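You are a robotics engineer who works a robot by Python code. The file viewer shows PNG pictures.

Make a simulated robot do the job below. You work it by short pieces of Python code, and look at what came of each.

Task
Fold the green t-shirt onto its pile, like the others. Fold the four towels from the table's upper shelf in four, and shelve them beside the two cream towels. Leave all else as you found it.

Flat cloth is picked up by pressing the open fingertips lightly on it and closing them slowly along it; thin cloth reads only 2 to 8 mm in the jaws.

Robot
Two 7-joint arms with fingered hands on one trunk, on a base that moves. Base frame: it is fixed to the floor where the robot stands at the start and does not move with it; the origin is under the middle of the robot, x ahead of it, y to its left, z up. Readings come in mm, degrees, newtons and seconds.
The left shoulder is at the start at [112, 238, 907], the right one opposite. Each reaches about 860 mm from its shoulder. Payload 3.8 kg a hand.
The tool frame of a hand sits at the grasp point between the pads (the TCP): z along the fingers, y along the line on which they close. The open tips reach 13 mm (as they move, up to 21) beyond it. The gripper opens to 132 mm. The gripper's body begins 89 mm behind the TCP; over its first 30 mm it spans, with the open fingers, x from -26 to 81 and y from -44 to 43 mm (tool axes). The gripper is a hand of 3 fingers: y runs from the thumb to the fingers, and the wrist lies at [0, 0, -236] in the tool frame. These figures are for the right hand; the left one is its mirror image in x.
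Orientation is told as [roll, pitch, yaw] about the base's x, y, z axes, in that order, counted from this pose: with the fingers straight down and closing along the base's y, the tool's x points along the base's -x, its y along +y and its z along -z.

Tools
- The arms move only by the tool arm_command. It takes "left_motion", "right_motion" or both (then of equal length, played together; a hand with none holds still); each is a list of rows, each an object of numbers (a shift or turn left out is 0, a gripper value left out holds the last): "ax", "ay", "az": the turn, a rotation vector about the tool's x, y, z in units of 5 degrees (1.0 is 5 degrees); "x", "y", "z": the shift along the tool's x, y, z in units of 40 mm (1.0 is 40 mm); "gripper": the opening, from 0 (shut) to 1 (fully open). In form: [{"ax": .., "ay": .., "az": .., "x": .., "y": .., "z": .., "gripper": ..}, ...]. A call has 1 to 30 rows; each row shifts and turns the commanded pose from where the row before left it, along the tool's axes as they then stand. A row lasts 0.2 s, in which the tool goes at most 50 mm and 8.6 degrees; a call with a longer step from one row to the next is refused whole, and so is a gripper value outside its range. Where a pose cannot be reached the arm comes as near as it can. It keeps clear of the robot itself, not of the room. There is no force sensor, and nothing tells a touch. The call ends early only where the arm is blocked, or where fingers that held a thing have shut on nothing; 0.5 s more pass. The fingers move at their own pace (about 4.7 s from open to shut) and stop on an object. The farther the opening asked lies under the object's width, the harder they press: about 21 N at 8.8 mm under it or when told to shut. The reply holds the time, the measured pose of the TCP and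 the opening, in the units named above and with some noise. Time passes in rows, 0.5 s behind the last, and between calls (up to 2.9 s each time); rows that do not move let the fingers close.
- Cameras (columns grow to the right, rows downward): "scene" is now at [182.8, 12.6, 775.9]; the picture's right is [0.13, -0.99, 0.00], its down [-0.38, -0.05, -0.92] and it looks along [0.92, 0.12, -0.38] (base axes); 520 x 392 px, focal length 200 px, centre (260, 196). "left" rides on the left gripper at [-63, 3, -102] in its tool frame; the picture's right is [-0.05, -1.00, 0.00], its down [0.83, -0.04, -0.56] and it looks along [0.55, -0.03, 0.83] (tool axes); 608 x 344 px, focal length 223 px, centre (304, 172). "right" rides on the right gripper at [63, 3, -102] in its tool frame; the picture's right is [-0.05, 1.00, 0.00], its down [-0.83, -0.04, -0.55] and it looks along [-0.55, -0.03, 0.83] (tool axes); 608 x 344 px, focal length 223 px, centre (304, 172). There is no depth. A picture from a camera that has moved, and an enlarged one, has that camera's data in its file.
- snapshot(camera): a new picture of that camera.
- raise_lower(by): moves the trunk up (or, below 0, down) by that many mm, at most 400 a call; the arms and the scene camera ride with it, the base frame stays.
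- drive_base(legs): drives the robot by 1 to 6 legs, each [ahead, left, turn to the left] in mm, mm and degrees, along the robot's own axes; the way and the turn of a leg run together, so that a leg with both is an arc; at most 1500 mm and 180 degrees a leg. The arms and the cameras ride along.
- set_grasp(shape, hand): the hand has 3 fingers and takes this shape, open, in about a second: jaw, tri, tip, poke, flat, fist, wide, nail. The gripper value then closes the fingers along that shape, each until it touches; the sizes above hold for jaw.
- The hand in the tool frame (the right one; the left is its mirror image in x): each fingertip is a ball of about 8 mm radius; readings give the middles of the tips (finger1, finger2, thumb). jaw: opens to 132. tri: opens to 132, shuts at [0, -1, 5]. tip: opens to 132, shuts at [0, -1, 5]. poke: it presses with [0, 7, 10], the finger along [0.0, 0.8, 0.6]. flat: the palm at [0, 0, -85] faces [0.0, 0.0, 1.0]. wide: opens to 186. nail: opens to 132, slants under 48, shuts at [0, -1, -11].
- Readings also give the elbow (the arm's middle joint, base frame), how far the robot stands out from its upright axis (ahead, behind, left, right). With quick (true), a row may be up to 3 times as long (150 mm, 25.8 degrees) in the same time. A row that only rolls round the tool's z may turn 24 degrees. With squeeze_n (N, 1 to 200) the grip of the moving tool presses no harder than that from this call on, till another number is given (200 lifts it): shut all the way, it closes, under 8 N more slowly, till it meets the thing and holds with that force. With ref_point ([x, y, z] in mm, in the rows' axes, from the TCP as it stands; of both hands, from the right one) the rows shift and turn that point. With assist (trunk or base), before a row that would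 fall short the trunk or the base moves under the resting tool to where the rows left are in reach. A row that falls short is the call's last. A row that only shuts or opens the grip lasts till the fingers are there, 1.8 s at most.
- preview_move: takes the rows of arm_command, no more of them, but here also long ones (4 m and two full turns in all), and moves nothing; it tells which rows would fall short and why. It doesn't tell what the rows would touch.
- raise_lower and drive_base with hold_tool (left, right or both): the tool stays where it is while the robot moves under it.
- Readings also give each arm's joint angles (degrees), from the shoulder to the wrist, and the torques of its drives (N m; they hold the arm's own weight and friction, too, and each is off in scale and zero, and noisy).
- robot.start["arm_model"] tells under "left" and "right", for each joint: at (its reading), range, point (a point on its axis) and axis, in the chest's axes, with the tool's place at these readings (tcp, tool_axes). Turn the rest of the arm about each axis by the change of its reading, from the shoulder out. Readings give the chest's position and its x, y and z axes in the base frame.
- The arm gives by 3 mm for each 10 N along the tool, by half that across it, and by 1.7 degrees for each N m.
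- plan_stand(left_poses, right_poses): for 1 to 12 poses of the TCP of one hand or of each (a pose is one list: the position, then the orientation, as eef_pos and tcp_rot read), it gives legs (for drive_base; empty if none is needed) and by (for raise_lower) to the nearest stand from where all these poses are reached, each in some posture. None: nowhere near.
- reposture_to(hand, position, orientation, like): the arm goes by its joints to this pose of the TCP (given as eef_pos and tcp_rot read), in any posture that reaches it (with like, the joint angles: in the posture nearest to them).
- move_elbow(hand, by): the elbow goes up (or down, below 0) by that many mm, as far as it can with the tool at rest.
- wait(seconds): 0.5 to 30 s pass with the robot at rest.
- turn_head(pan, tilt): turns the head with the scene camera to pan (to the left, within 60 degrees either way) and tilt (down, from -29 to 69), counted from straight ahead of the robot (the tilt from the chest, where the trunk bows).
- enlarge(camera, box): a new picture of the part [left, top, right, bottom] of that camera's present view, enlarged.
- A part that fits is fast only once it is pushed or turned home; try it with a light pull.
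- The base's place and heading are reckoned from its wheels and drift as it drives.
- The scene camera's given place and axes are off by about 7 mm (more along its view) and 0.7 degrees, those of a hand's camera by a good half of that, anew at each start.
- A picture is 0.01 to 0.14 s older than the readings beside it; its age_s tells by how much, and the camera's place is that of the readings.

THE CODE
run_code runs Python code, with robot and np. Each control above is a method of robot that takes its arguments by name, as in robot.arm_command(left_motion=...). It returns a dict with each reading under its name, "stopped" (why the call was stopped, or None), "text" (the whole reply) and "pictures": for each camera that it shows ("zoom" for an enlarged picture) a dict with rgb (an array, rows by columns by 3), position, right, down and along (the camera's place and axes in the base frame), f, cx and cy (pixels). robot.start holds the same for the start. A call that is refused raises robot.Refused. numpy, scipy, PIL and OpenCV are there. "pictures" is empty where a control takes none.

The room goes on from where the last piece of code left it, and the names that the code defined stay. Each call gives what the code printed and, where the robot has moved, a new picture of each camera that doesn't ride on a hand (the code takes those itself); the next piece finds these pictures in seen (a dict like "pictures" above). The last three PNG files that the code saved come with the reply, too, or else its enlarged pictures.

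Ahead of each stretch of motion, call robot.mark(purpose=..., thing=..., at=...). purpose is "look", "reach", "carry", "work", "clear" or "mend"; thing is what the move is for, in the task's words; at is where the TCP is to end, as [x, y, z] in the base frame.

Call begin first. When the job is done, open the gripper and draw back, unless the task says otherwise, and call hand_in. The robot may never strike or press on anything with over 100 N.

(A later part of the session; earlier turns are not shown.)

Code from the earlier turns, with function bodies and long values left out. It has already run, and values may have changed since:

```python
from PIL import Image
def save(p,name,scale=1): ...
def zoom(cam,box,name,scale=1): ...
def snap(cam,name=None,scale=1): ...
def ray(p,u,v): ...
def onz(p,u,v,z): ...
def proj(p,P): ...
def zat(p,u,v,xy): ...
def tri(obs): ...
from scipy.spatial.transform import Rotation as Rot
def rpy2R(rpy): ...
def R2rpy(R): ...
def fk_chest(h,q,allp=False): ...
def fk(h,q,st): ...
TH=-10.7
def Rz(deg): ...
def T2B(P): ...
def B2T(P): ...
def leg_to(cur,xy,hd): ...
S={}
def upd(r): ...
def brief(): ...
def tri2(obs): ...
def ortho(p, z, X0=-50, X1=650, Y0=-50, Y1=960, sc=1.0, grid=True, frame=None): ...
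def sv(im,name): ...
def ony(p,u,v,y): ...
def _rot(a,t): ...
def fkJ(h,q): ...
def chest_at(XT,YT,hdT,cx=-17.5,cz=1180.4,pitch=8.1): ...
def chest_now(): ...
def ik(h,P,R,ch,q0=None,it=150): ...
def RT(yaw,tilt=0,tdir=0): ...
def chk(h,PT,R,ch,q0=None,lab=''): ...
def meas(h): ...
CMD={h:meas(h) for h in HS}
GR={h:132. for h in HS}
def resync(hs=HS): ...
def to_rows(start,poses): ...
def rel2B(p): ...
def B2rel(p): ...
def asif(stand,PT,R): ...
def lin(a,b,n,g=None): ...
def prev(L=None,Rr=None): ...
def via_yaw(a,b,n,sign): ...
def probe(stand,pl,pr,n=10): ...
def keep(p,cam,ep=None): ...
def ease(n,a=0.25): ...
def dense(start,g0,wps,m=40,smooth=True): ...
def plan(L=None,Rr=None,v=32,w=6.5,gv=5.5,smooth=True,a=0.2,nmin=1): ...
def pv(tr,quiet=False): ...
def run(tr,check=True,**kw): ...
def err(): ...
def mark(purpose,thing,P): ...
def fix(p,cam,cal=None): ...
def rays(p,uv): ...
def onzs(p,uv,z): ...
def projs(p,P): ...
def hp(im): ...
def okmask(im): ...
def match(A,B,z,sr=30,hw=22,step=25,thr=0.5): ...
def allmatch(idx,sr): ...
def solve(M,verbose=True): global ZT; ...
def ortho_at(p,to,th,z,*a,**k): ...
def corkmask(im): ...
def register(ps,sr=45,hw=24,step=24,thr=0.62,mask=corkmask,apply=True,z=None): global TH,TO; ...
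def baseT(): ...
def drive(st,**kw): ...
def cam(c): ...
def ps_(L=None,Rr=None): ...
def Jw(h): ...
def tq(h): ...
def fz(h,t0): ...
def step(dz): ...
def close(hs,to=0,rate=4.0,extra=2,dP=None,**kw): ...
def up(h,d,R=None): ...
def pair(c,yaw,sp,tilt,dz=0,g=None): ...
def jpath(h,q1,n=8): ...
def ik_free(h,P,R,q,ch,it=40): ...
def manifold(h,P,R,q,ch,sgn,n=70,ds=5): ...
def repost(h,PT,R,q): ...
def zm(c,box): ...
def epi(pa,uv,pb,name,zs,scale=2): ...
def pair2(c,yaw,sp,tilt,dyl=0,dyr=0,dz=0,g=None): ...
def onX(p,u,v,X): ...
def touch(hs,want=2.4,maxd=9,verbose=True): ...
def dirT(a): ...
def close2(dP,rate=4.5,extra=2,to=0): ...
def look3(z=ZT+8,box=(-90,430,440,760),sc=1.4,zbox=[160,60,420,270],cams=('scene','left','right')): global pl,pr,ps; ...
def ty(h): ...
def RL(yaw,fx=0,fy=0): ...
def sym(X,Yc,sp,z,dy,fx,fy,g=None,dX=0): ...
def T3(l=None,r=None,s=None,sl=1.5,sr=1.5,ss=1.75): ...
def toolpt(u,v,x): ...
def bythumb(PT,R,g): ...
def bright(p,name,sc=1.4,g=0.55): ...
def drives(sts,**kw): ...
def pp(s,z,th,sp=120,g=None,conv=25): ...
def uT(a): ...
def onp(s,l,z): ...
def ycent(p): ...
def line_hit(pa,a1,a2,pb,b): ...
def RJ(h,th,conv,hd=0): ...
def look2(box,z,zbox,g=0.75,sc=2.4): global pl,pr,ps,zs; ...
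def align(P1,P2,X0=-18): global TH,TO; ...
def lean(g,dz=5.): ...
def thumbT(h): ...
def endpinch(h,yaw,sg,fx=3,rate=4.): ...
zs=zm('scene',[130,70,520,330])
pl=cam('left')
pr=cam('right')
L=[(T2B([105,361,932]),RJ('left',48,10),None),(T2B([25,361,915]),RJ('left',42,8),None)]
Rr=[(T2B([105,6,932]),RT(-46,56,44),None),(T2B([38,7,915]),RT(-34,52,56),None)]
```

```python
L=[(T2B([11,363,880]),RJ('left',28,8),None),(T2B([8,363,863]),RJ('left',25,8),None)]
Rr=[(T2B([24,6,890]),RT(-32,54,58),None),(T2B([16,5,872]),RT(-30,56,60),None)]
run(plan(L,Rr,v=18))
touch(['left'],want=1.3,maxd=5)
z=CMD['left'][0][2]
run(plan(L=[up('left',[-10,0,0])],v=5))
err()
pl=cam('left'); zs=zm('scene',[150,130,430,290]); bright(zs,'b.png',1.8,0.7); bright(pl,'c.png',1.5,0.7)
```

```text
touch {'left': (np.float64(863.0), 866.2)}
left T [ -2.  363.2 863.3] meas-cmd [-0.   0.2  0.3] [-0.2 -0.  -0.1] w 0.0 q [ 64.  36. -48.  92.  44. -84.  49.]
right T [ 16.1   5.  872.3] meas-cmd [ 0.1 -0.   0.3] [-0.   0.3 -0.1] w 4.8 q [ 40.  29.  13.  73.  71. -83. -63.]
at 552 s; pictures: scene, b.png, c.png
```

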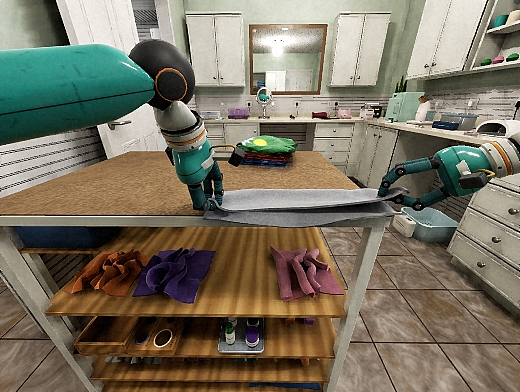

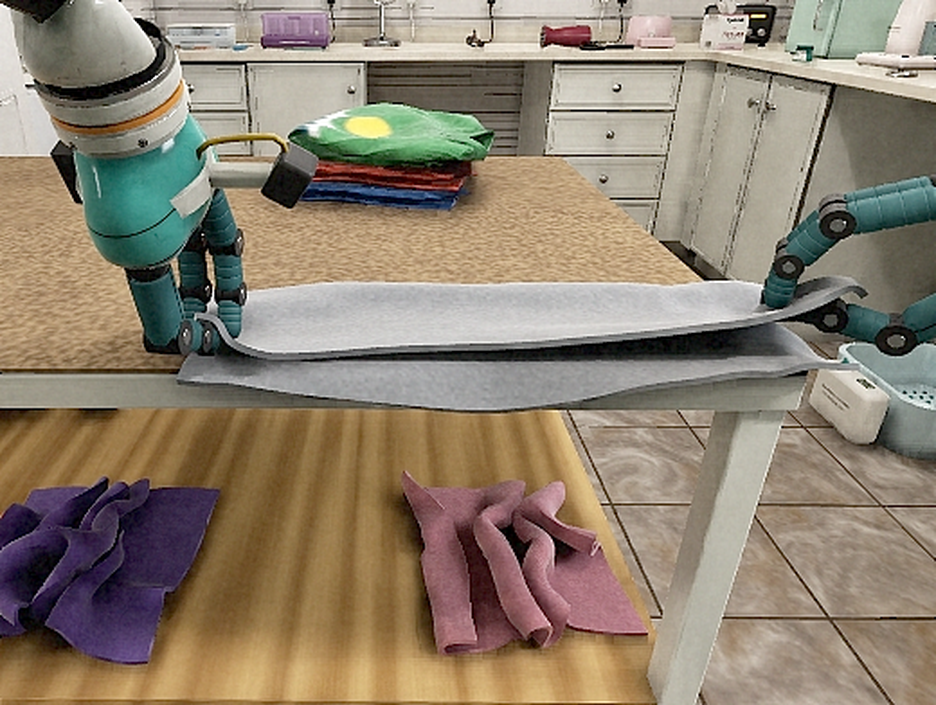

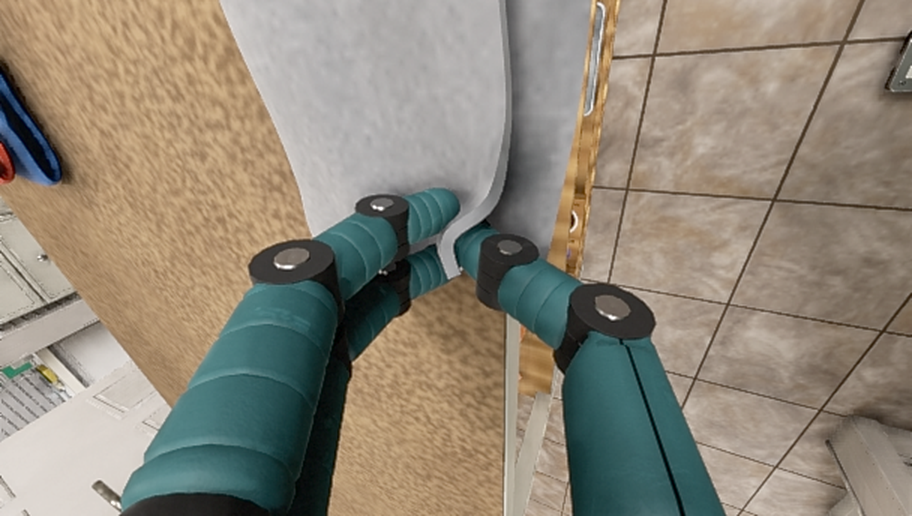

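```python
run(plan([(T2B([-19,364,860]),RJ('left',38,8),None)],[(T2B([6,3,864]),RT(-29,57,61),None)],v=10))
mark('clear','grey towel',T2B([-70,400,880]))
tr={}
for h,g1 in (('left',22),('right',24)):
    p=thumbT(h); R=CMD[h][1]
    tr[h]=[bythumb(p,R,g) for g in np.linspace(0,g1,6)[1:]]
run(tr,check=False)
pL=thumbT('left'); pR=thumbT('right'); print(pL,pR)
L=[bythumb(pL+[-14,10,-3],CMD['left'][1],26),bythumb(pL+[-45,34,2],RJ('left',42,14),34)]
Rr=[bythumb(pR+[-4,-22,-3],CMD['right'][1],30),bythumb(pR+[8,-58,-8],RT(-26,60,64),44)]
run(plan(L,Rr,v=13))
err()
look2((-90,160,-70,430),848,[150,130,430,290],sc=1.3)
```

```text
[-23.58 364.64 851.31] [  5.25   1.65 854.27]
left T [-52.7 394.9 873.6] meas-cmd [-0.3  0.2 -0.1] [-0.4 -0.   0.1] w 34.7 q [ 51.  49. -49. 118.  28. -73.  56.]
right T [ 18.3 -45.8 875.6] meas-cmd [-0.2 -0.2  0.5] [ 0.1 -0.1  0.1] w 42.8 q [ 44.  34.  17.  58.  79. -88. -77.]
at 556 s; pictures: scene, a.png, b.png, c.png
```

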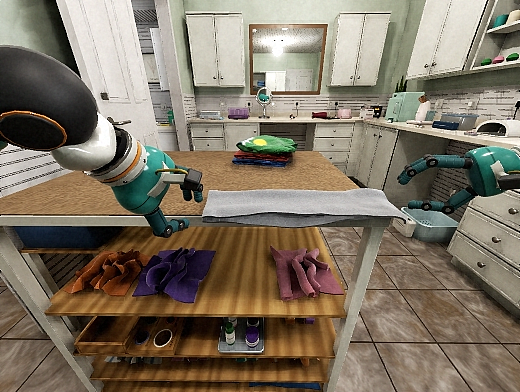

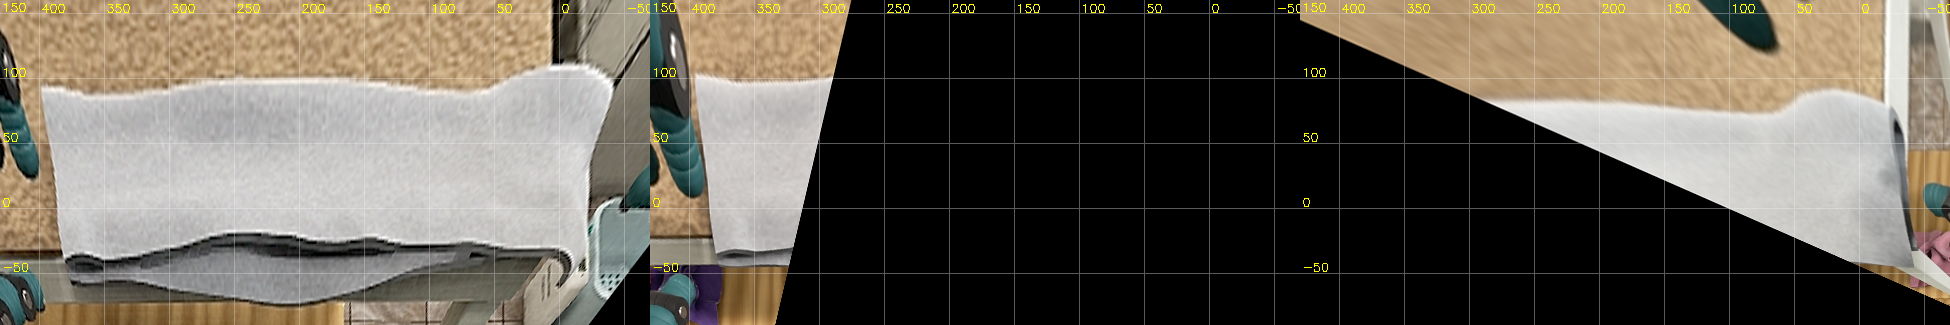

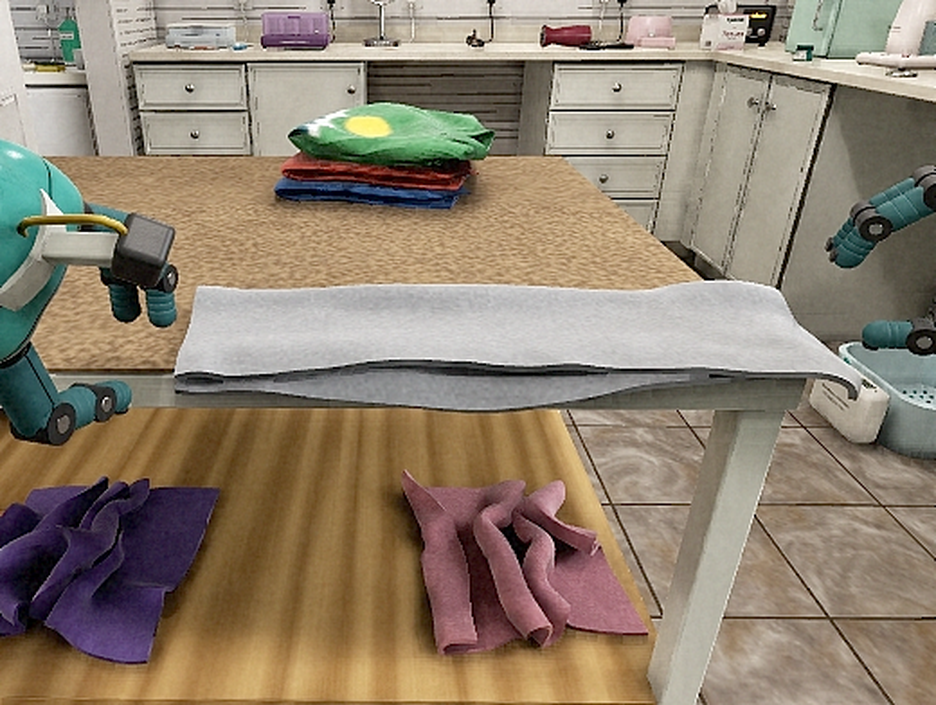

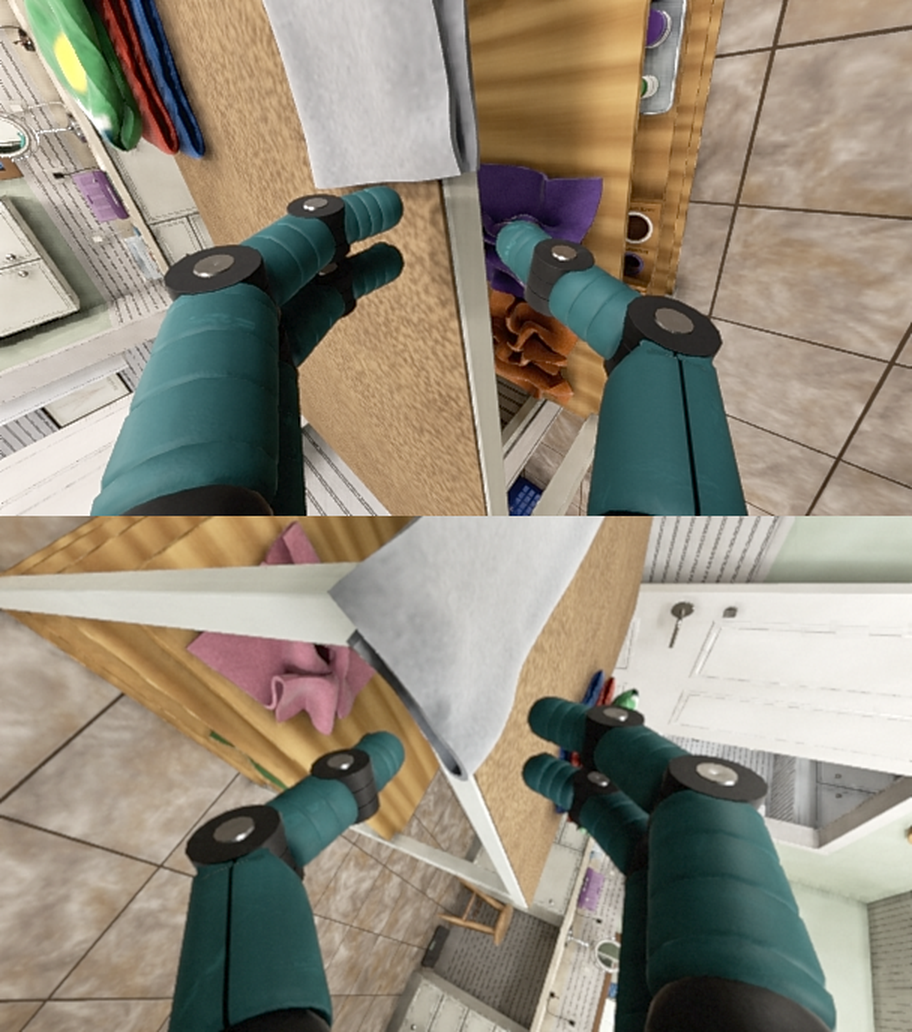

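```python
zr=zm('right',[190,20,400,200]); bright(zr,'a.png',2.0,0.7)
zs=zm('scene',[345,175,425,235]); bright(zs,'b.png',1.8,0.7)
print(B2T(zr['position']))
```

```text
[ -81.55 -101.47  928.78]
at 556 s; pictures: a.png, b.png
```

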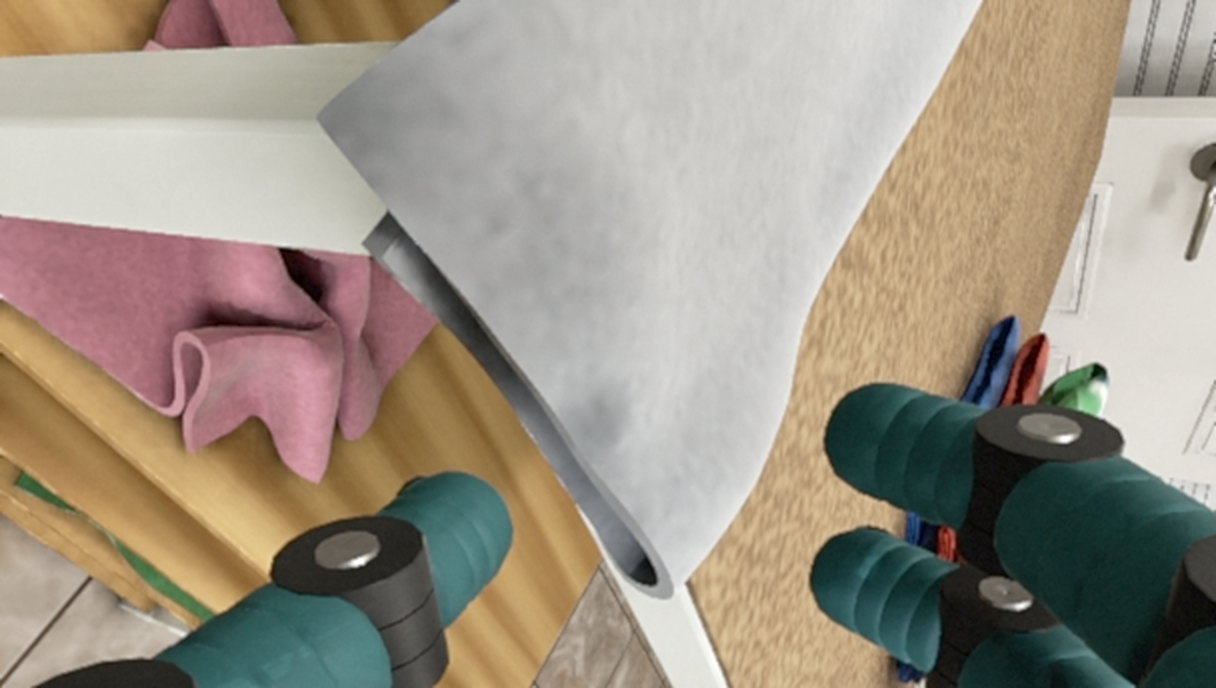

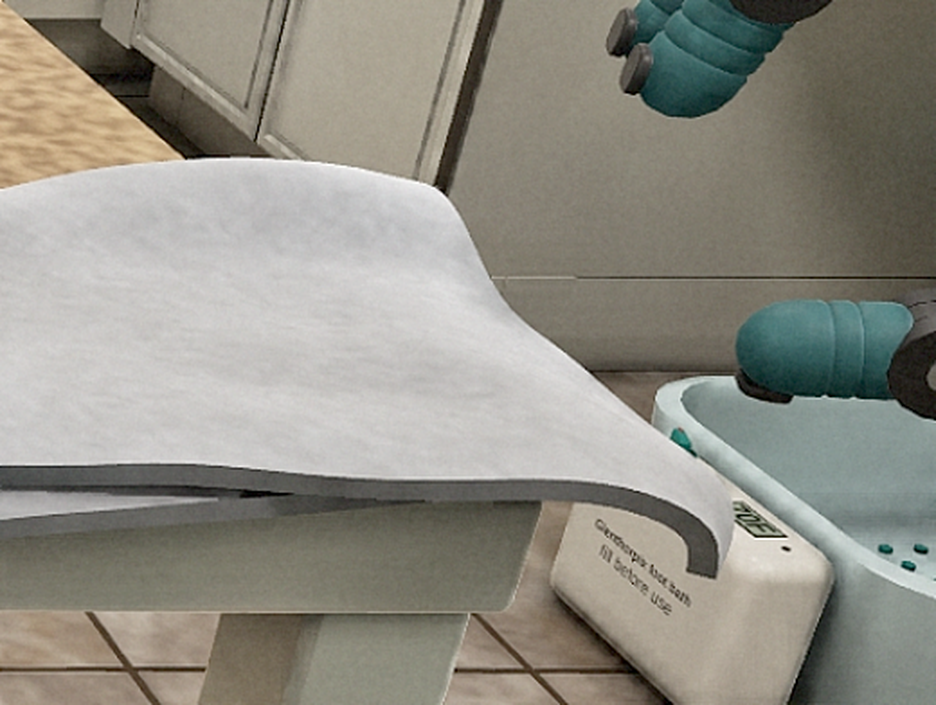

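```python
print('top corner',tri2([(zr,318/2,117/2),(zs,716/1.8,578/1.8)]))
print('spine',tri2([(zr,668/2,580/2),(zs,440/1.8,188/1.8)]))
for uv in ((365,243),(450,330),(530,435),(600,545),(640,592)):
    print(uv,[np.round(B2T(onz(zr,uv[0]/2,uv[1]/2,z))) for z in (826,832,838)])
for uv in ((690,590),(725,686)):
    print('table side edge',uv,[np.round(B2T(onz(zr,uv[0]/2,uv[1]/2,z))) for z in (832,838)])
print('band low',[np.round(B2T(onz(zr,665/2,686/2,z))) for z in (807,813)])
print(B2T(onz(zs,540/1.8,502/1.8,836)))
```

```text
top corner (array([-34.21, -25.47, 828.66]), [array([9.4, 4.1]), array([5.1, 7. ])])
spine (array([ 68.43, -26.5 , 854.84]), [array([8.8, 3.7]), array([ 0.9, 11. ])])
(365, 243) [array([-19., -30., 826.]), array([-23., -34., 832.]), array([-26., -38., 838.])]
(450, 330) [array([  2., -24., 826.]), array([ -3., -29., 832.]), array([ -7., -33., 838.])]
(530, 435) [array([ 33., -21., 826.]), array([ 27., -25., 832.]), array([ 20., -30., 838.])]
(600, 545) [array([ 75., -18., 826.]), array([ 66., -23., 832.]), array([ 57., -28., 838.])]
(640, 592) [array([103., -14., 826.]), array([ 93., -19., 832.]), array([ 82., -24., 838.])]
table side edge (690, 590) [array([118.,  -2., 832.]), array([106.,  -8., 838.])]
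table side edge (725, 686) [array([176.,  -5., 832.]), array([160., -11., 838.])]
band low [array([187.,  -8., 807.]), array([174., -12., 813.])]
[-17.52  -1.67 836.  ]
at 556 s; pictures: none, as the robot has not moved
```

```python
RG=RT(-38,62,52)
Rr=[bythumb([17,-48,818],RT(-33,61,57),46),bythumb([30,-16,814],RG,48),bythumb([31,-12,826],RG,40)]
PL=B2T(CMD['left'][0])
L=[(T2B(PL+[-25,30,15]),RJ('left',45,16),None),(T2B(PL+[-55,75,35]),RJ('left',50,20),None),(T2B([-125,500,915]),RJ('left',55,22),None)]
def RX(a): return Rz(TH)@Rot.from_rotvec([np.radians(a),0,0]).as_matrix()@Rz(-TH)
ch=chest_now()
for ph in (55,62,70): chk('right',[32,366,885],RX(-ph)@RG,ch,lab=str(ph))
mark('reach','grey towel',Rr[-1][0])
run(plan(L,Rr,v=22))
err()
zr=zm('right',[190,20,400,200]); bright(zr,'a.png',1.8,0.7)
zs=zm('scene',[345,175,425,235]); bright(zs,'b.png',1.8,0.7)
```

```text
55 right [ 32 366 885] err 0.0 0.0 [ 74.  -3. -38.  58.  14. -84. -15.] elbowT [-275.  128. 1034.]
62 right [ 32 366 885] err 0.0 0.0 [ 78.  -5. -41.  51.  13. -86. -16.] elbowT [-274.  148. 1052.]
70 right [ 32 366 885] err 0.0 0.0 [ 84.  -9. -44.  41.  12. -86. -18.] elbowT [-279.  177. 1075.]
left T [-125.2  500.6  914.7] meas-cmd [-0.2  0.6 -0.3] [-0.3  0.2  0. ] w 34.7 q [ 25.  79. -35. 136.  22. -43.  59.]
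right T [ 36.9  -4.  853. ] meas-cmd [-0.3  0.  -0.5] [ 0.   0.1 -0.1] w 39.8 q [ 37.  25.  16.  71.  72. -74. -65.]
at 558 s; pictures: scene, a.png, b.png
```

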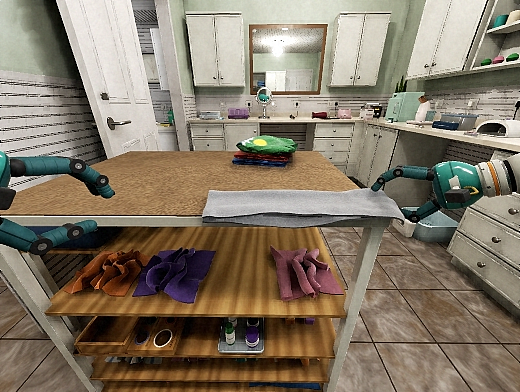

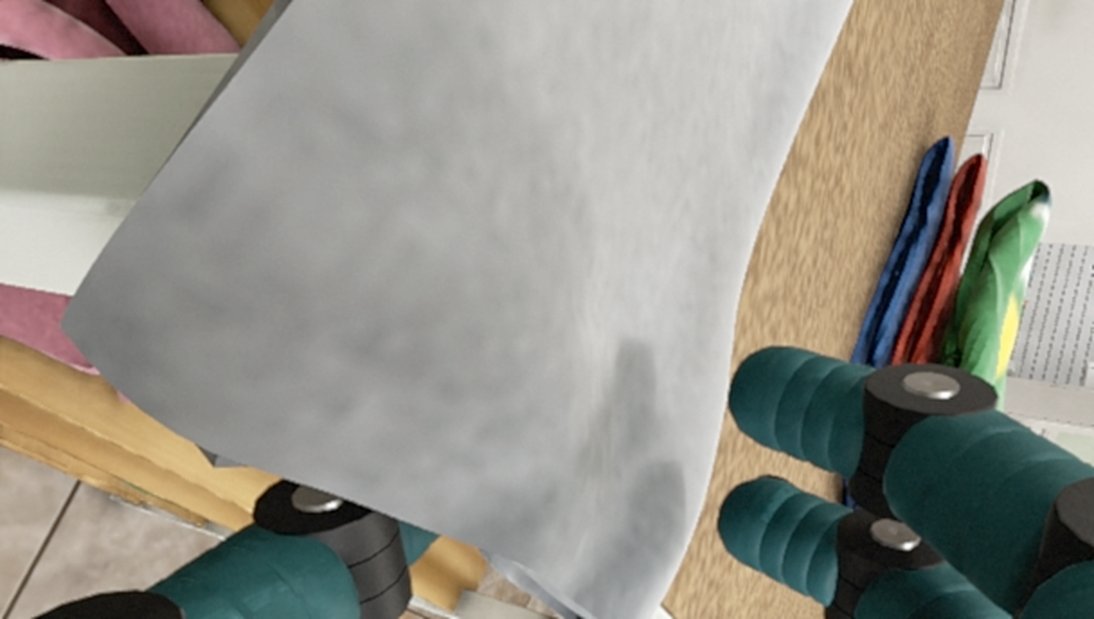

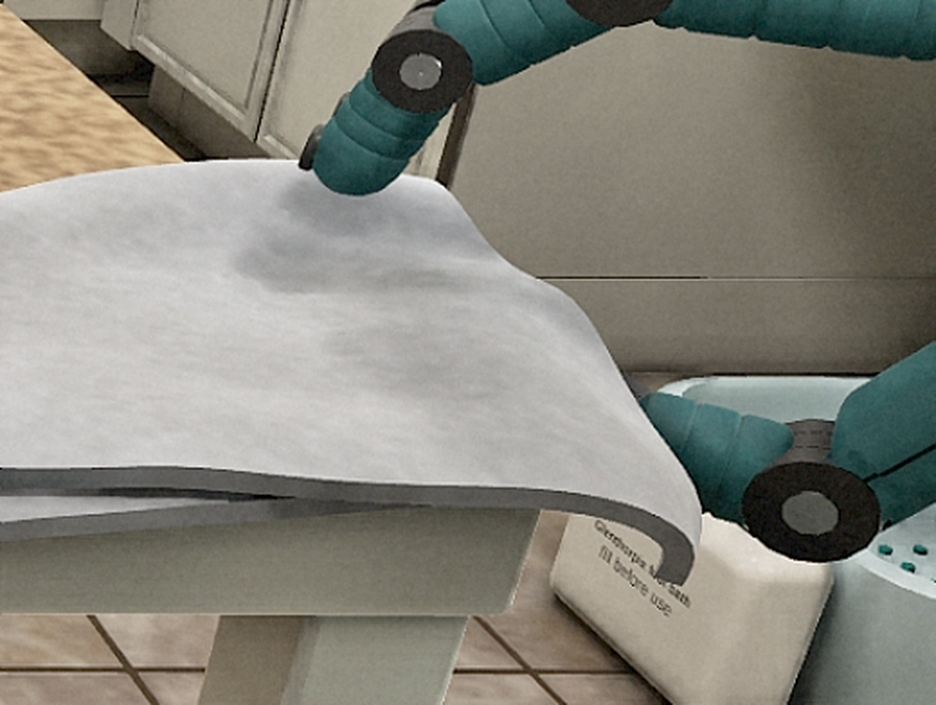

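```python
p=thumbT('right'); g0=GR['right']; n=9
run({'right':[ (bythumb(p+[0,0,3*min(1,(i+1)/n)],RG,max(g0*(1-min(1,(i+1)/n)),6))[0],RG,g0*(1-min(1,(i+1)/n))) for i in range(n+2)]},check=False)
err(); print(S['right_fingertips'])
zr=zm('right',[190,20,400,200]); bright(zr,'a.png',1.5,0.7)
if S['right_grip_width']>7:
    P=B2T(CMD['right'][0]); print(P)
    Rr=[(T2B([P[0],12,895]),RX(-15)@RG,None),(T2B([P[0],85,965]),RX(-40)@RG,None),(T2B([P[0],200,990]),RX(-62)@RG,None),(T2B([P[0],290,950]),RX(-70)@RG,None)]
    mark('work','grey towel',T2B([P[0],368,885]))
    run(plan(Rr=Rr,v=28))
    err()
    zs=zm('scene',[170,100,370,250]); bright(zs,'b.png',1.8,0.7)
    pl=cam('left'); pr=cam('right')
    im=Image.fromarray(np.vstack([pl['rgb'],pr['rgb']]).astype('uint8')); im.resize((im.width*3//2,im.height*3//2),Image.LANCZOS).save('c.png')
```

```text
left T [-125.   500.7  914.5] meas-cmd [-0.   0.7 -0.5] [-0.3  0.2  0. ] w 34.7 q [ 25.  79. -35. 135.  22. -44.  59.]
right T [ 32.7  -9.7 843.4] meas-cmd [0.4 0.6 1.9] [ 0.1 -0.1 -0.1] w 9.2 q [ 36.  25.  17.  70.  73. -74. -67.]
[[11.6, 9.8, 3.9], [-12.0, 10.4, 4.0], [-0.2, -8.0, 2.0]]
[ 32.29 -10.34 841.47]
left T [-124.9  500.5  914.4] meas-cmd [ 0.1  0.5 -0.6] [-0.3  0.2  0. ] w 34.7 q [ 25.  79. -35. 136.  22. -44.  59.]
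right T [ 31.9 289.1 950. ] meas-cmd [-0.4 -0.9  0. ] [-0.1 -0.   0. ] w 6.8 q [  78.    5.  -41.   68.   15. -102.  -22.]
at 565 s; pictures: scene, a.png, b.png, c.png
```

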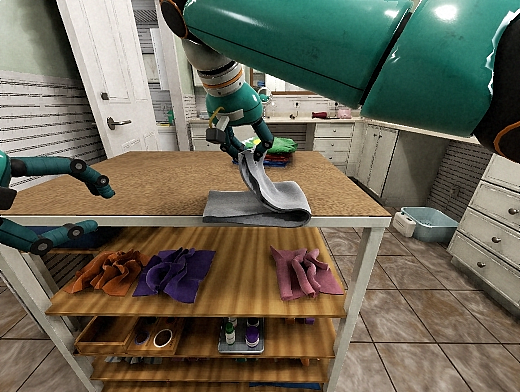

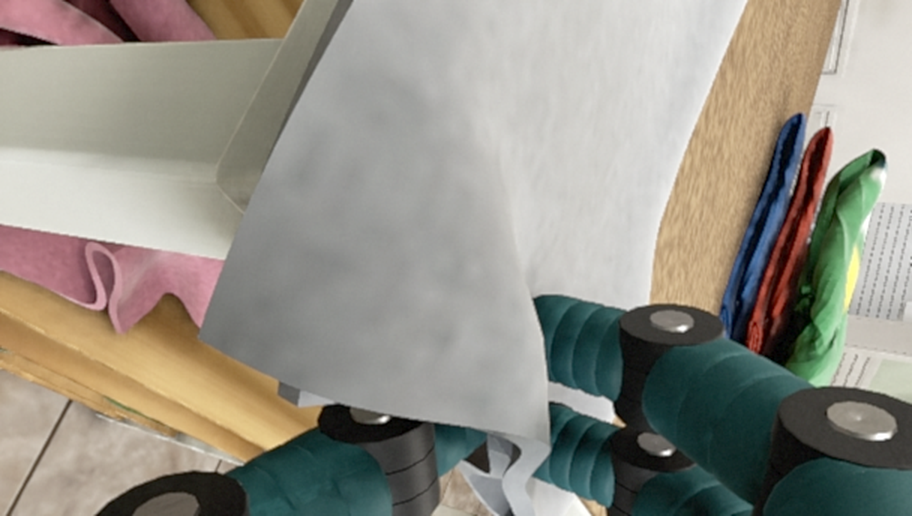

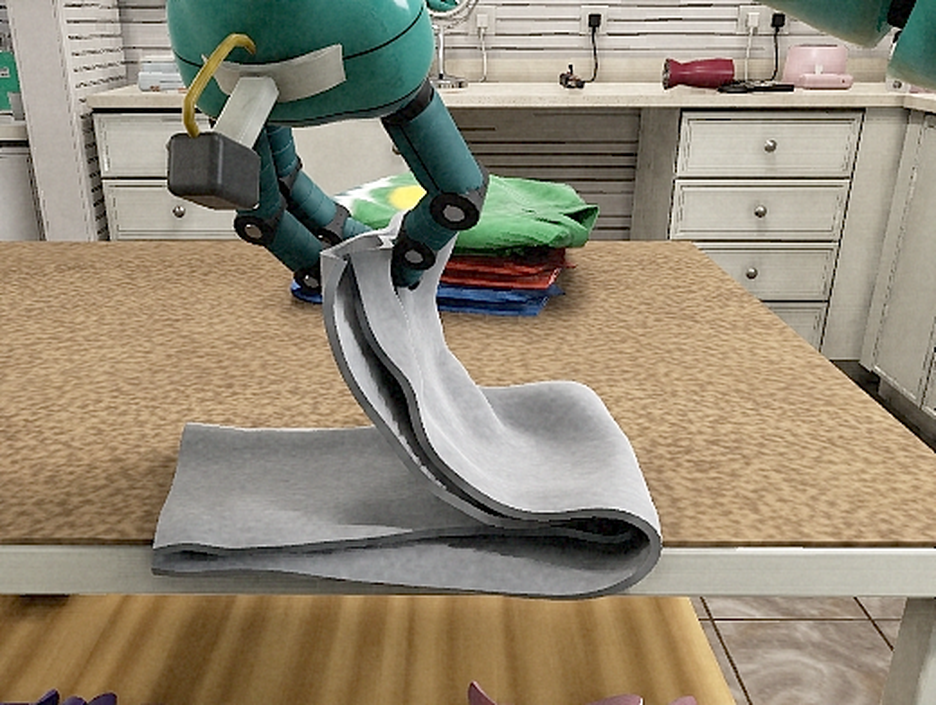

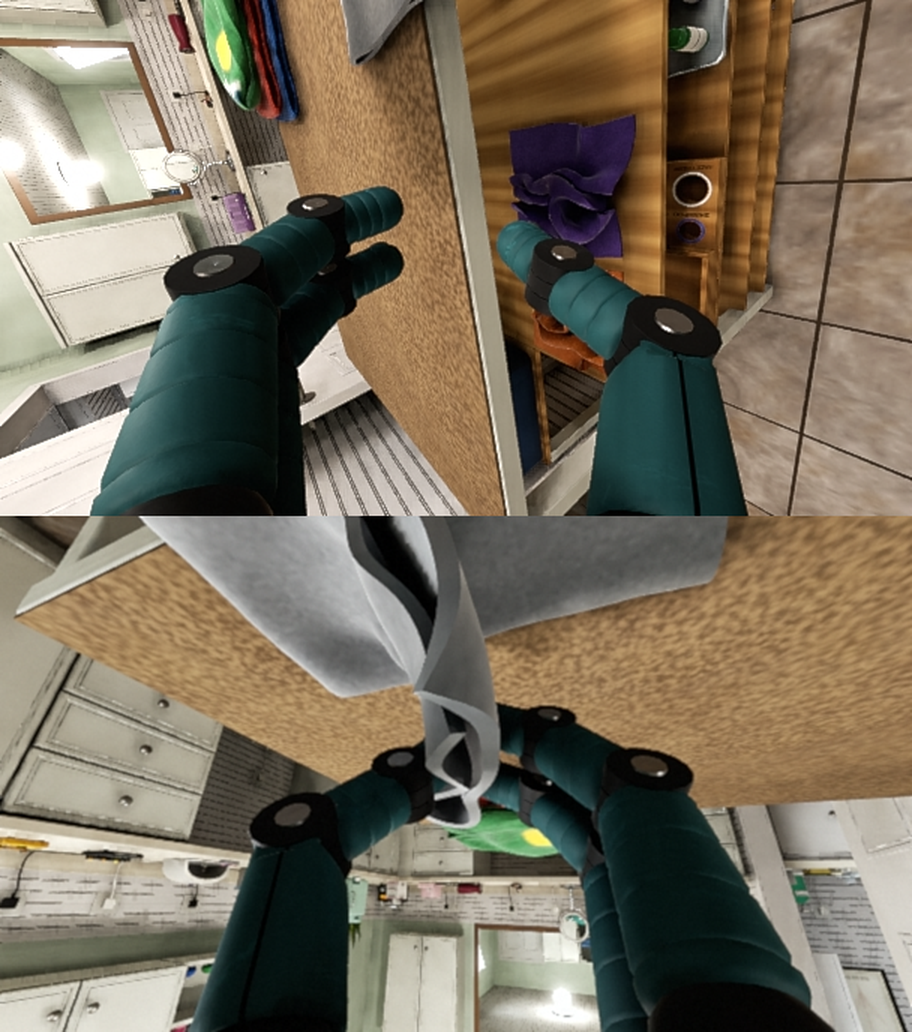

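```python
Rr=[(T2B([32,335,915]),RX(-72)@RG,None),(T2B([32,360,884]),RX(-73)@RG,None)]
run(plan(Rr=Rr,v=20))
err()
look2((-90,160,130,430),862,[170,130,330,250],sc=1.8)
```

```text
left T [-124.9  500.4  914.4] meas-cmd [ 0.1  0.4 -0.6] [-0.3  0.2  0. ] w 34.7 q [ 25.  79. -35. 136.  22. -44.  59.]
right T [ 31.5 360.2 884.4] meas-cmd [-0.5  0.2  0.4] [-0.2  0.  -0.1] w 6.8 q [ 85. -10. -44.  38.  11. -87. -19.]
at 567 s; pictures: scene, a.png, b.png, c.png
```

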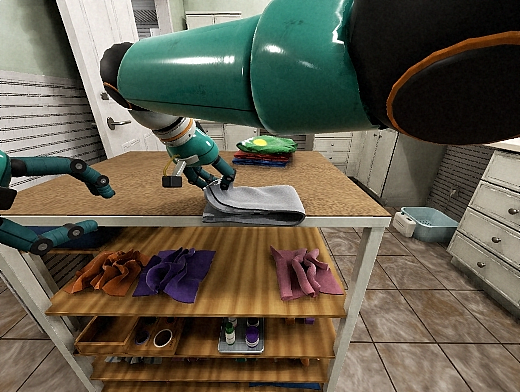

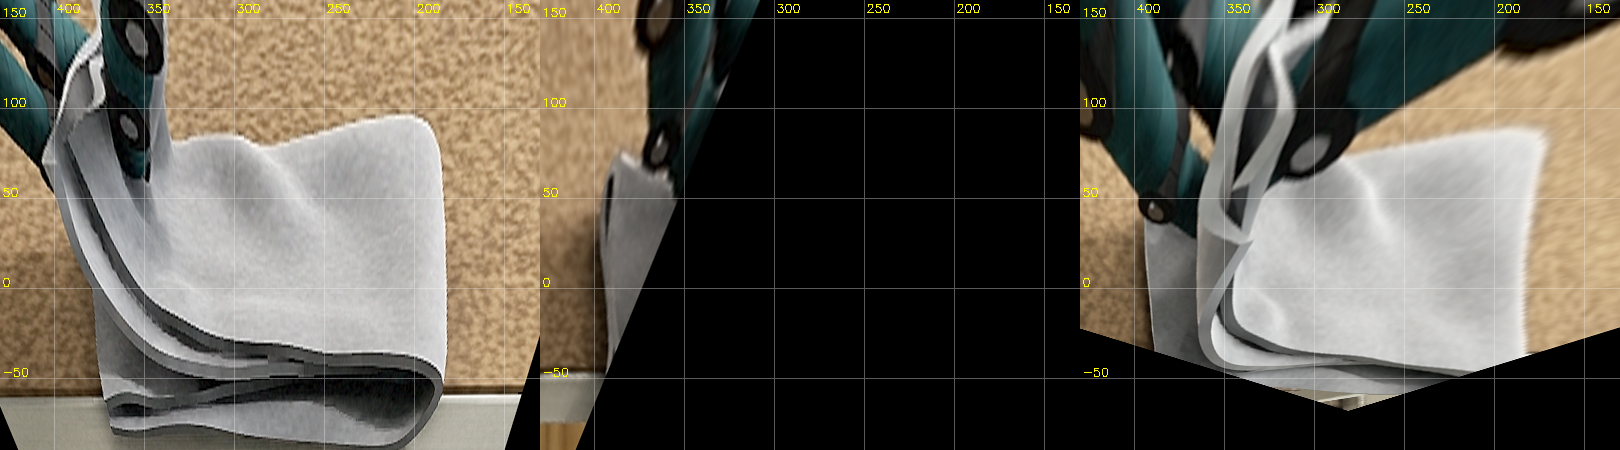

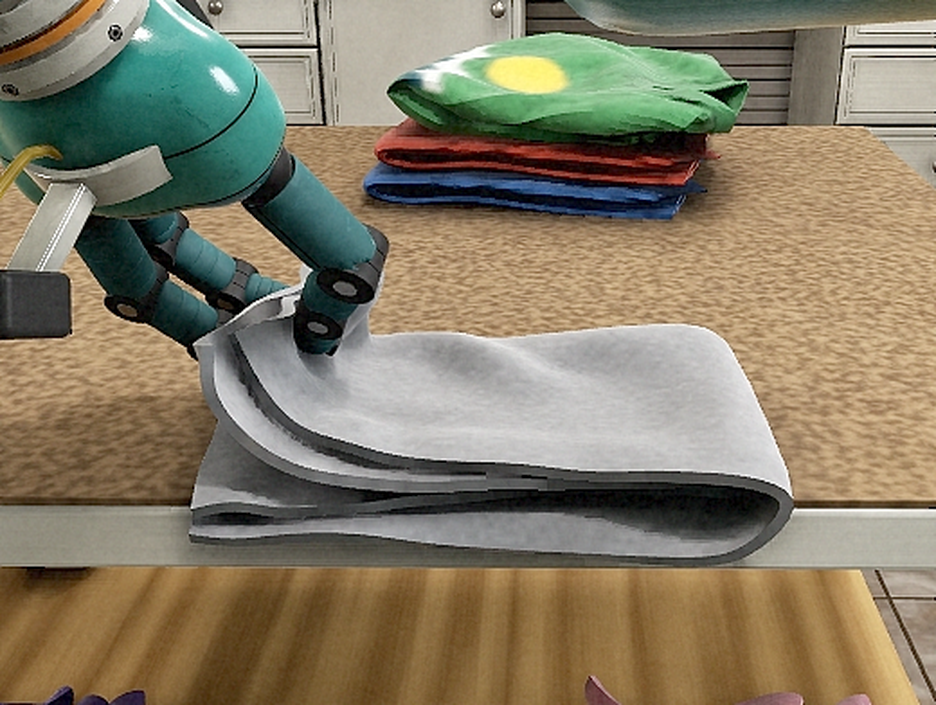

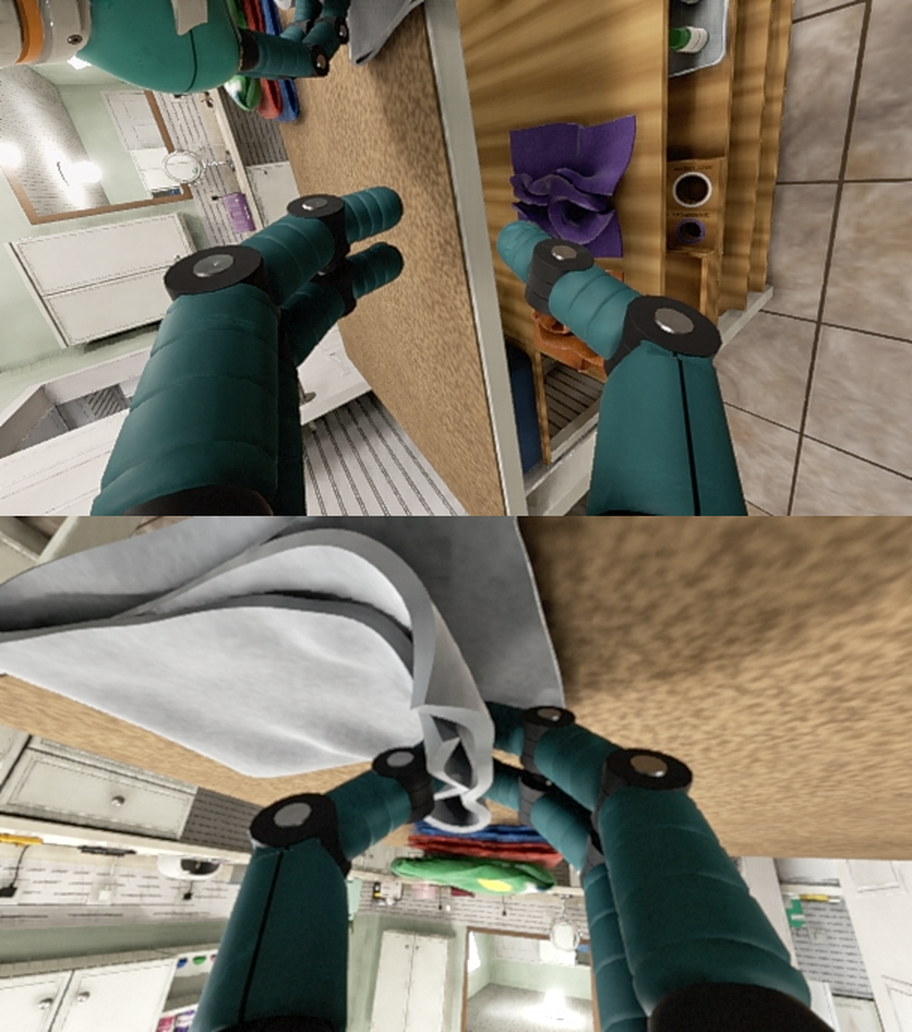

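```python
P0,R=CMD['right']; y=R[:,1]
mark('clear','grey towel',T2B([-90,200,930]))
seq=[(P0+y*min(13,g/2*0.9)+[0,0,min(6,g*0.15)],R,g) for g in (9,14,19,24,29,34,39,44,49,52)]
run({'right':seq})
P=B2T(CMD['right'][0])
Rr=[(T2B(P+[-18,4,40]),RX(-68)@RG,52),(T2B([-40,300,965]),RT(-50,45,30),56),(T2B([-95,200,925]),RJ('right',60,25),58)]
run(plan(Rr=Rr,v=32))
err()
look2((-90,160,130,430),862,[170,130,330,250],sc=1.8)
```

```text
left T [-124.8  500.5  914.3] meas-cmd [ 0.2  0.5 -0.7] [-0.3  0.2  0. ] w 34.7 q [ 25.  79. -35. 136.  22. -44.  59.]
right T [-95.7 199.6 925. ] meas-cmd [-0.7 -0.4  0. ] [0.  0.  0.1] w 57.1 q [ 21.  12. -20. 129.   8. -74.  11.]
at 573 s; pictures: scene, a.png, b.png, c.png
```

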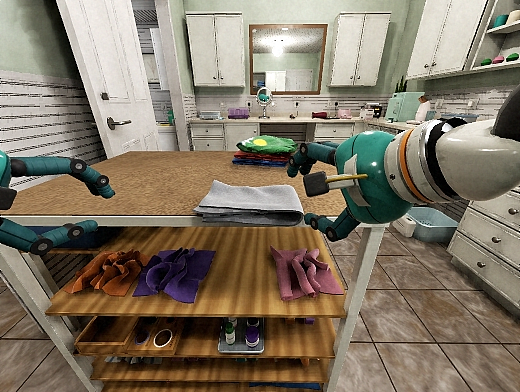

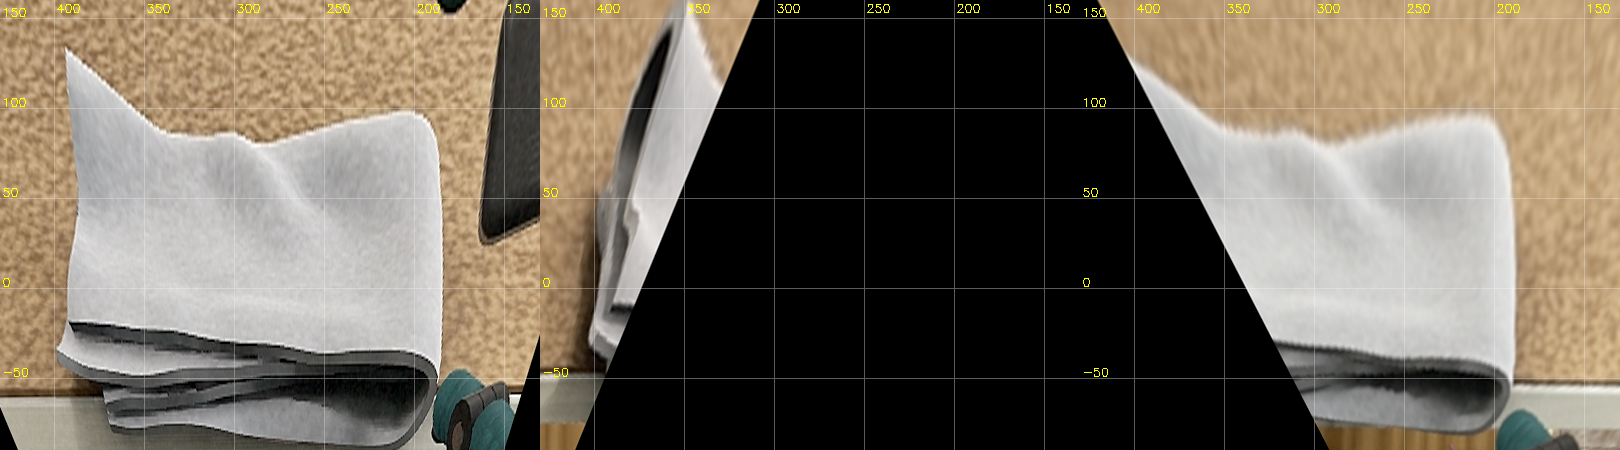

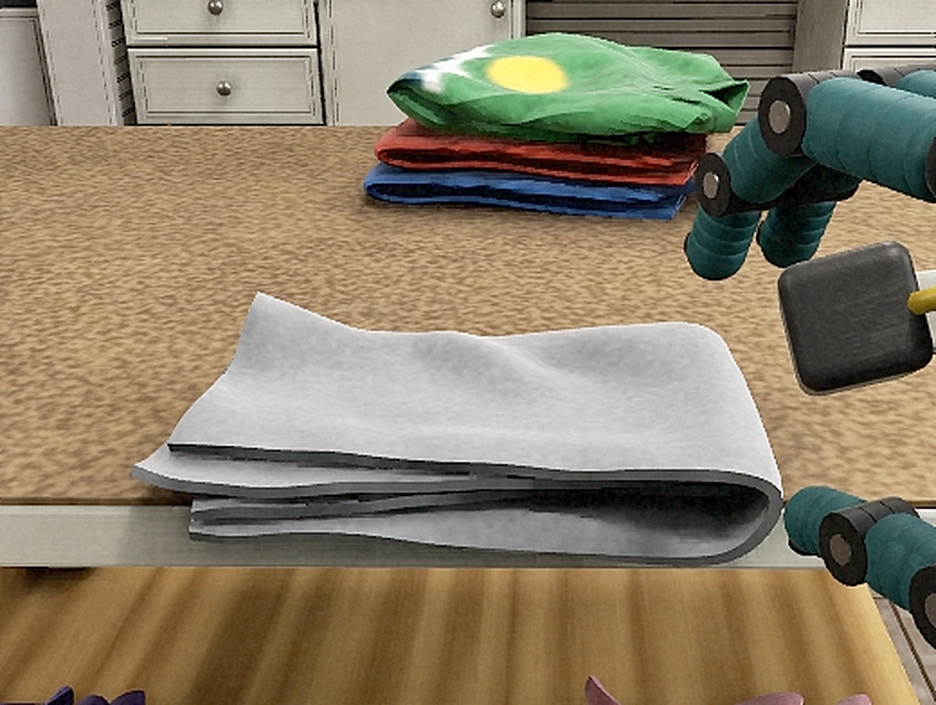

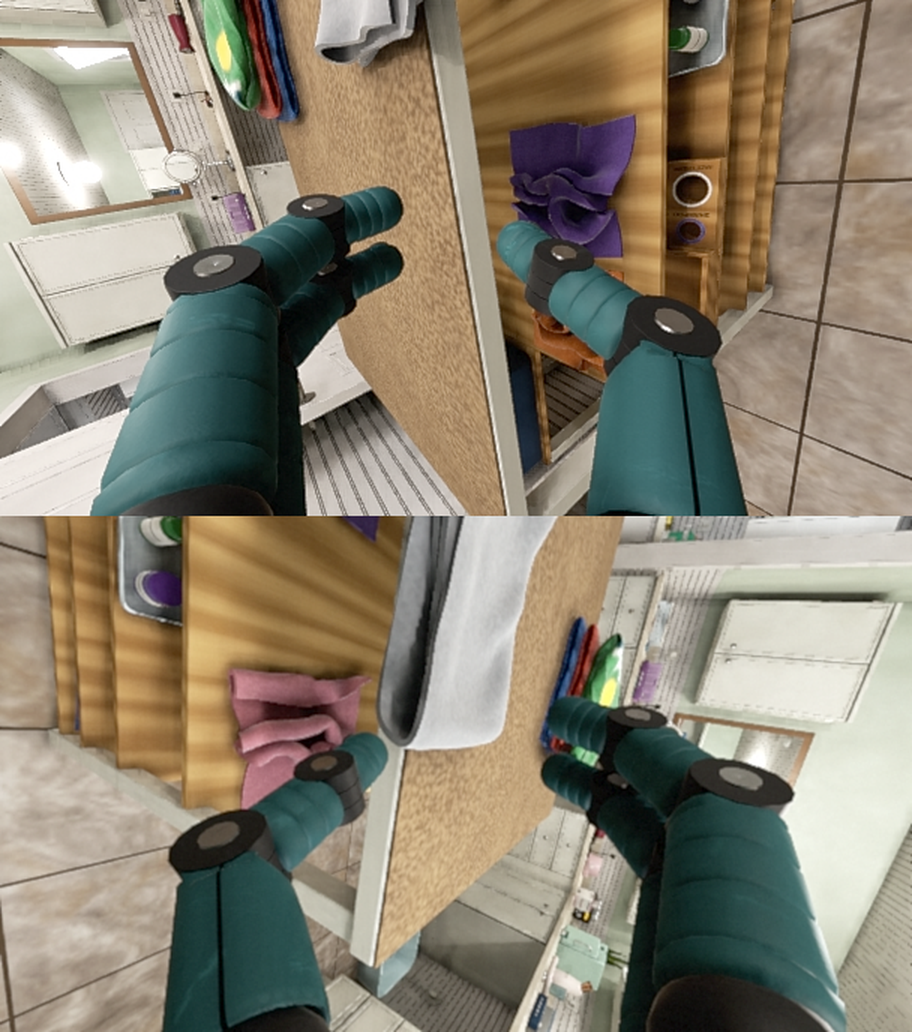

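```python
zl=zm('left',[190,0,310,68]); bright(zl,'a.png',1.8,0.7)
zr=zm('right',[220,0,380,170]); bright(zr,'c.png',1.8,0.7)
zs=zm('scene',[188,175,312,232]); bright(zs,'b.png',2.0,0.7)
print(B2T(zl['position']),B2T(zr['position']))
```

```text
[-220.17  474.59  974.36] [-208.8   219.27  978.2 ]
at 573 s; pictures: a.png, c.png, b.png
```

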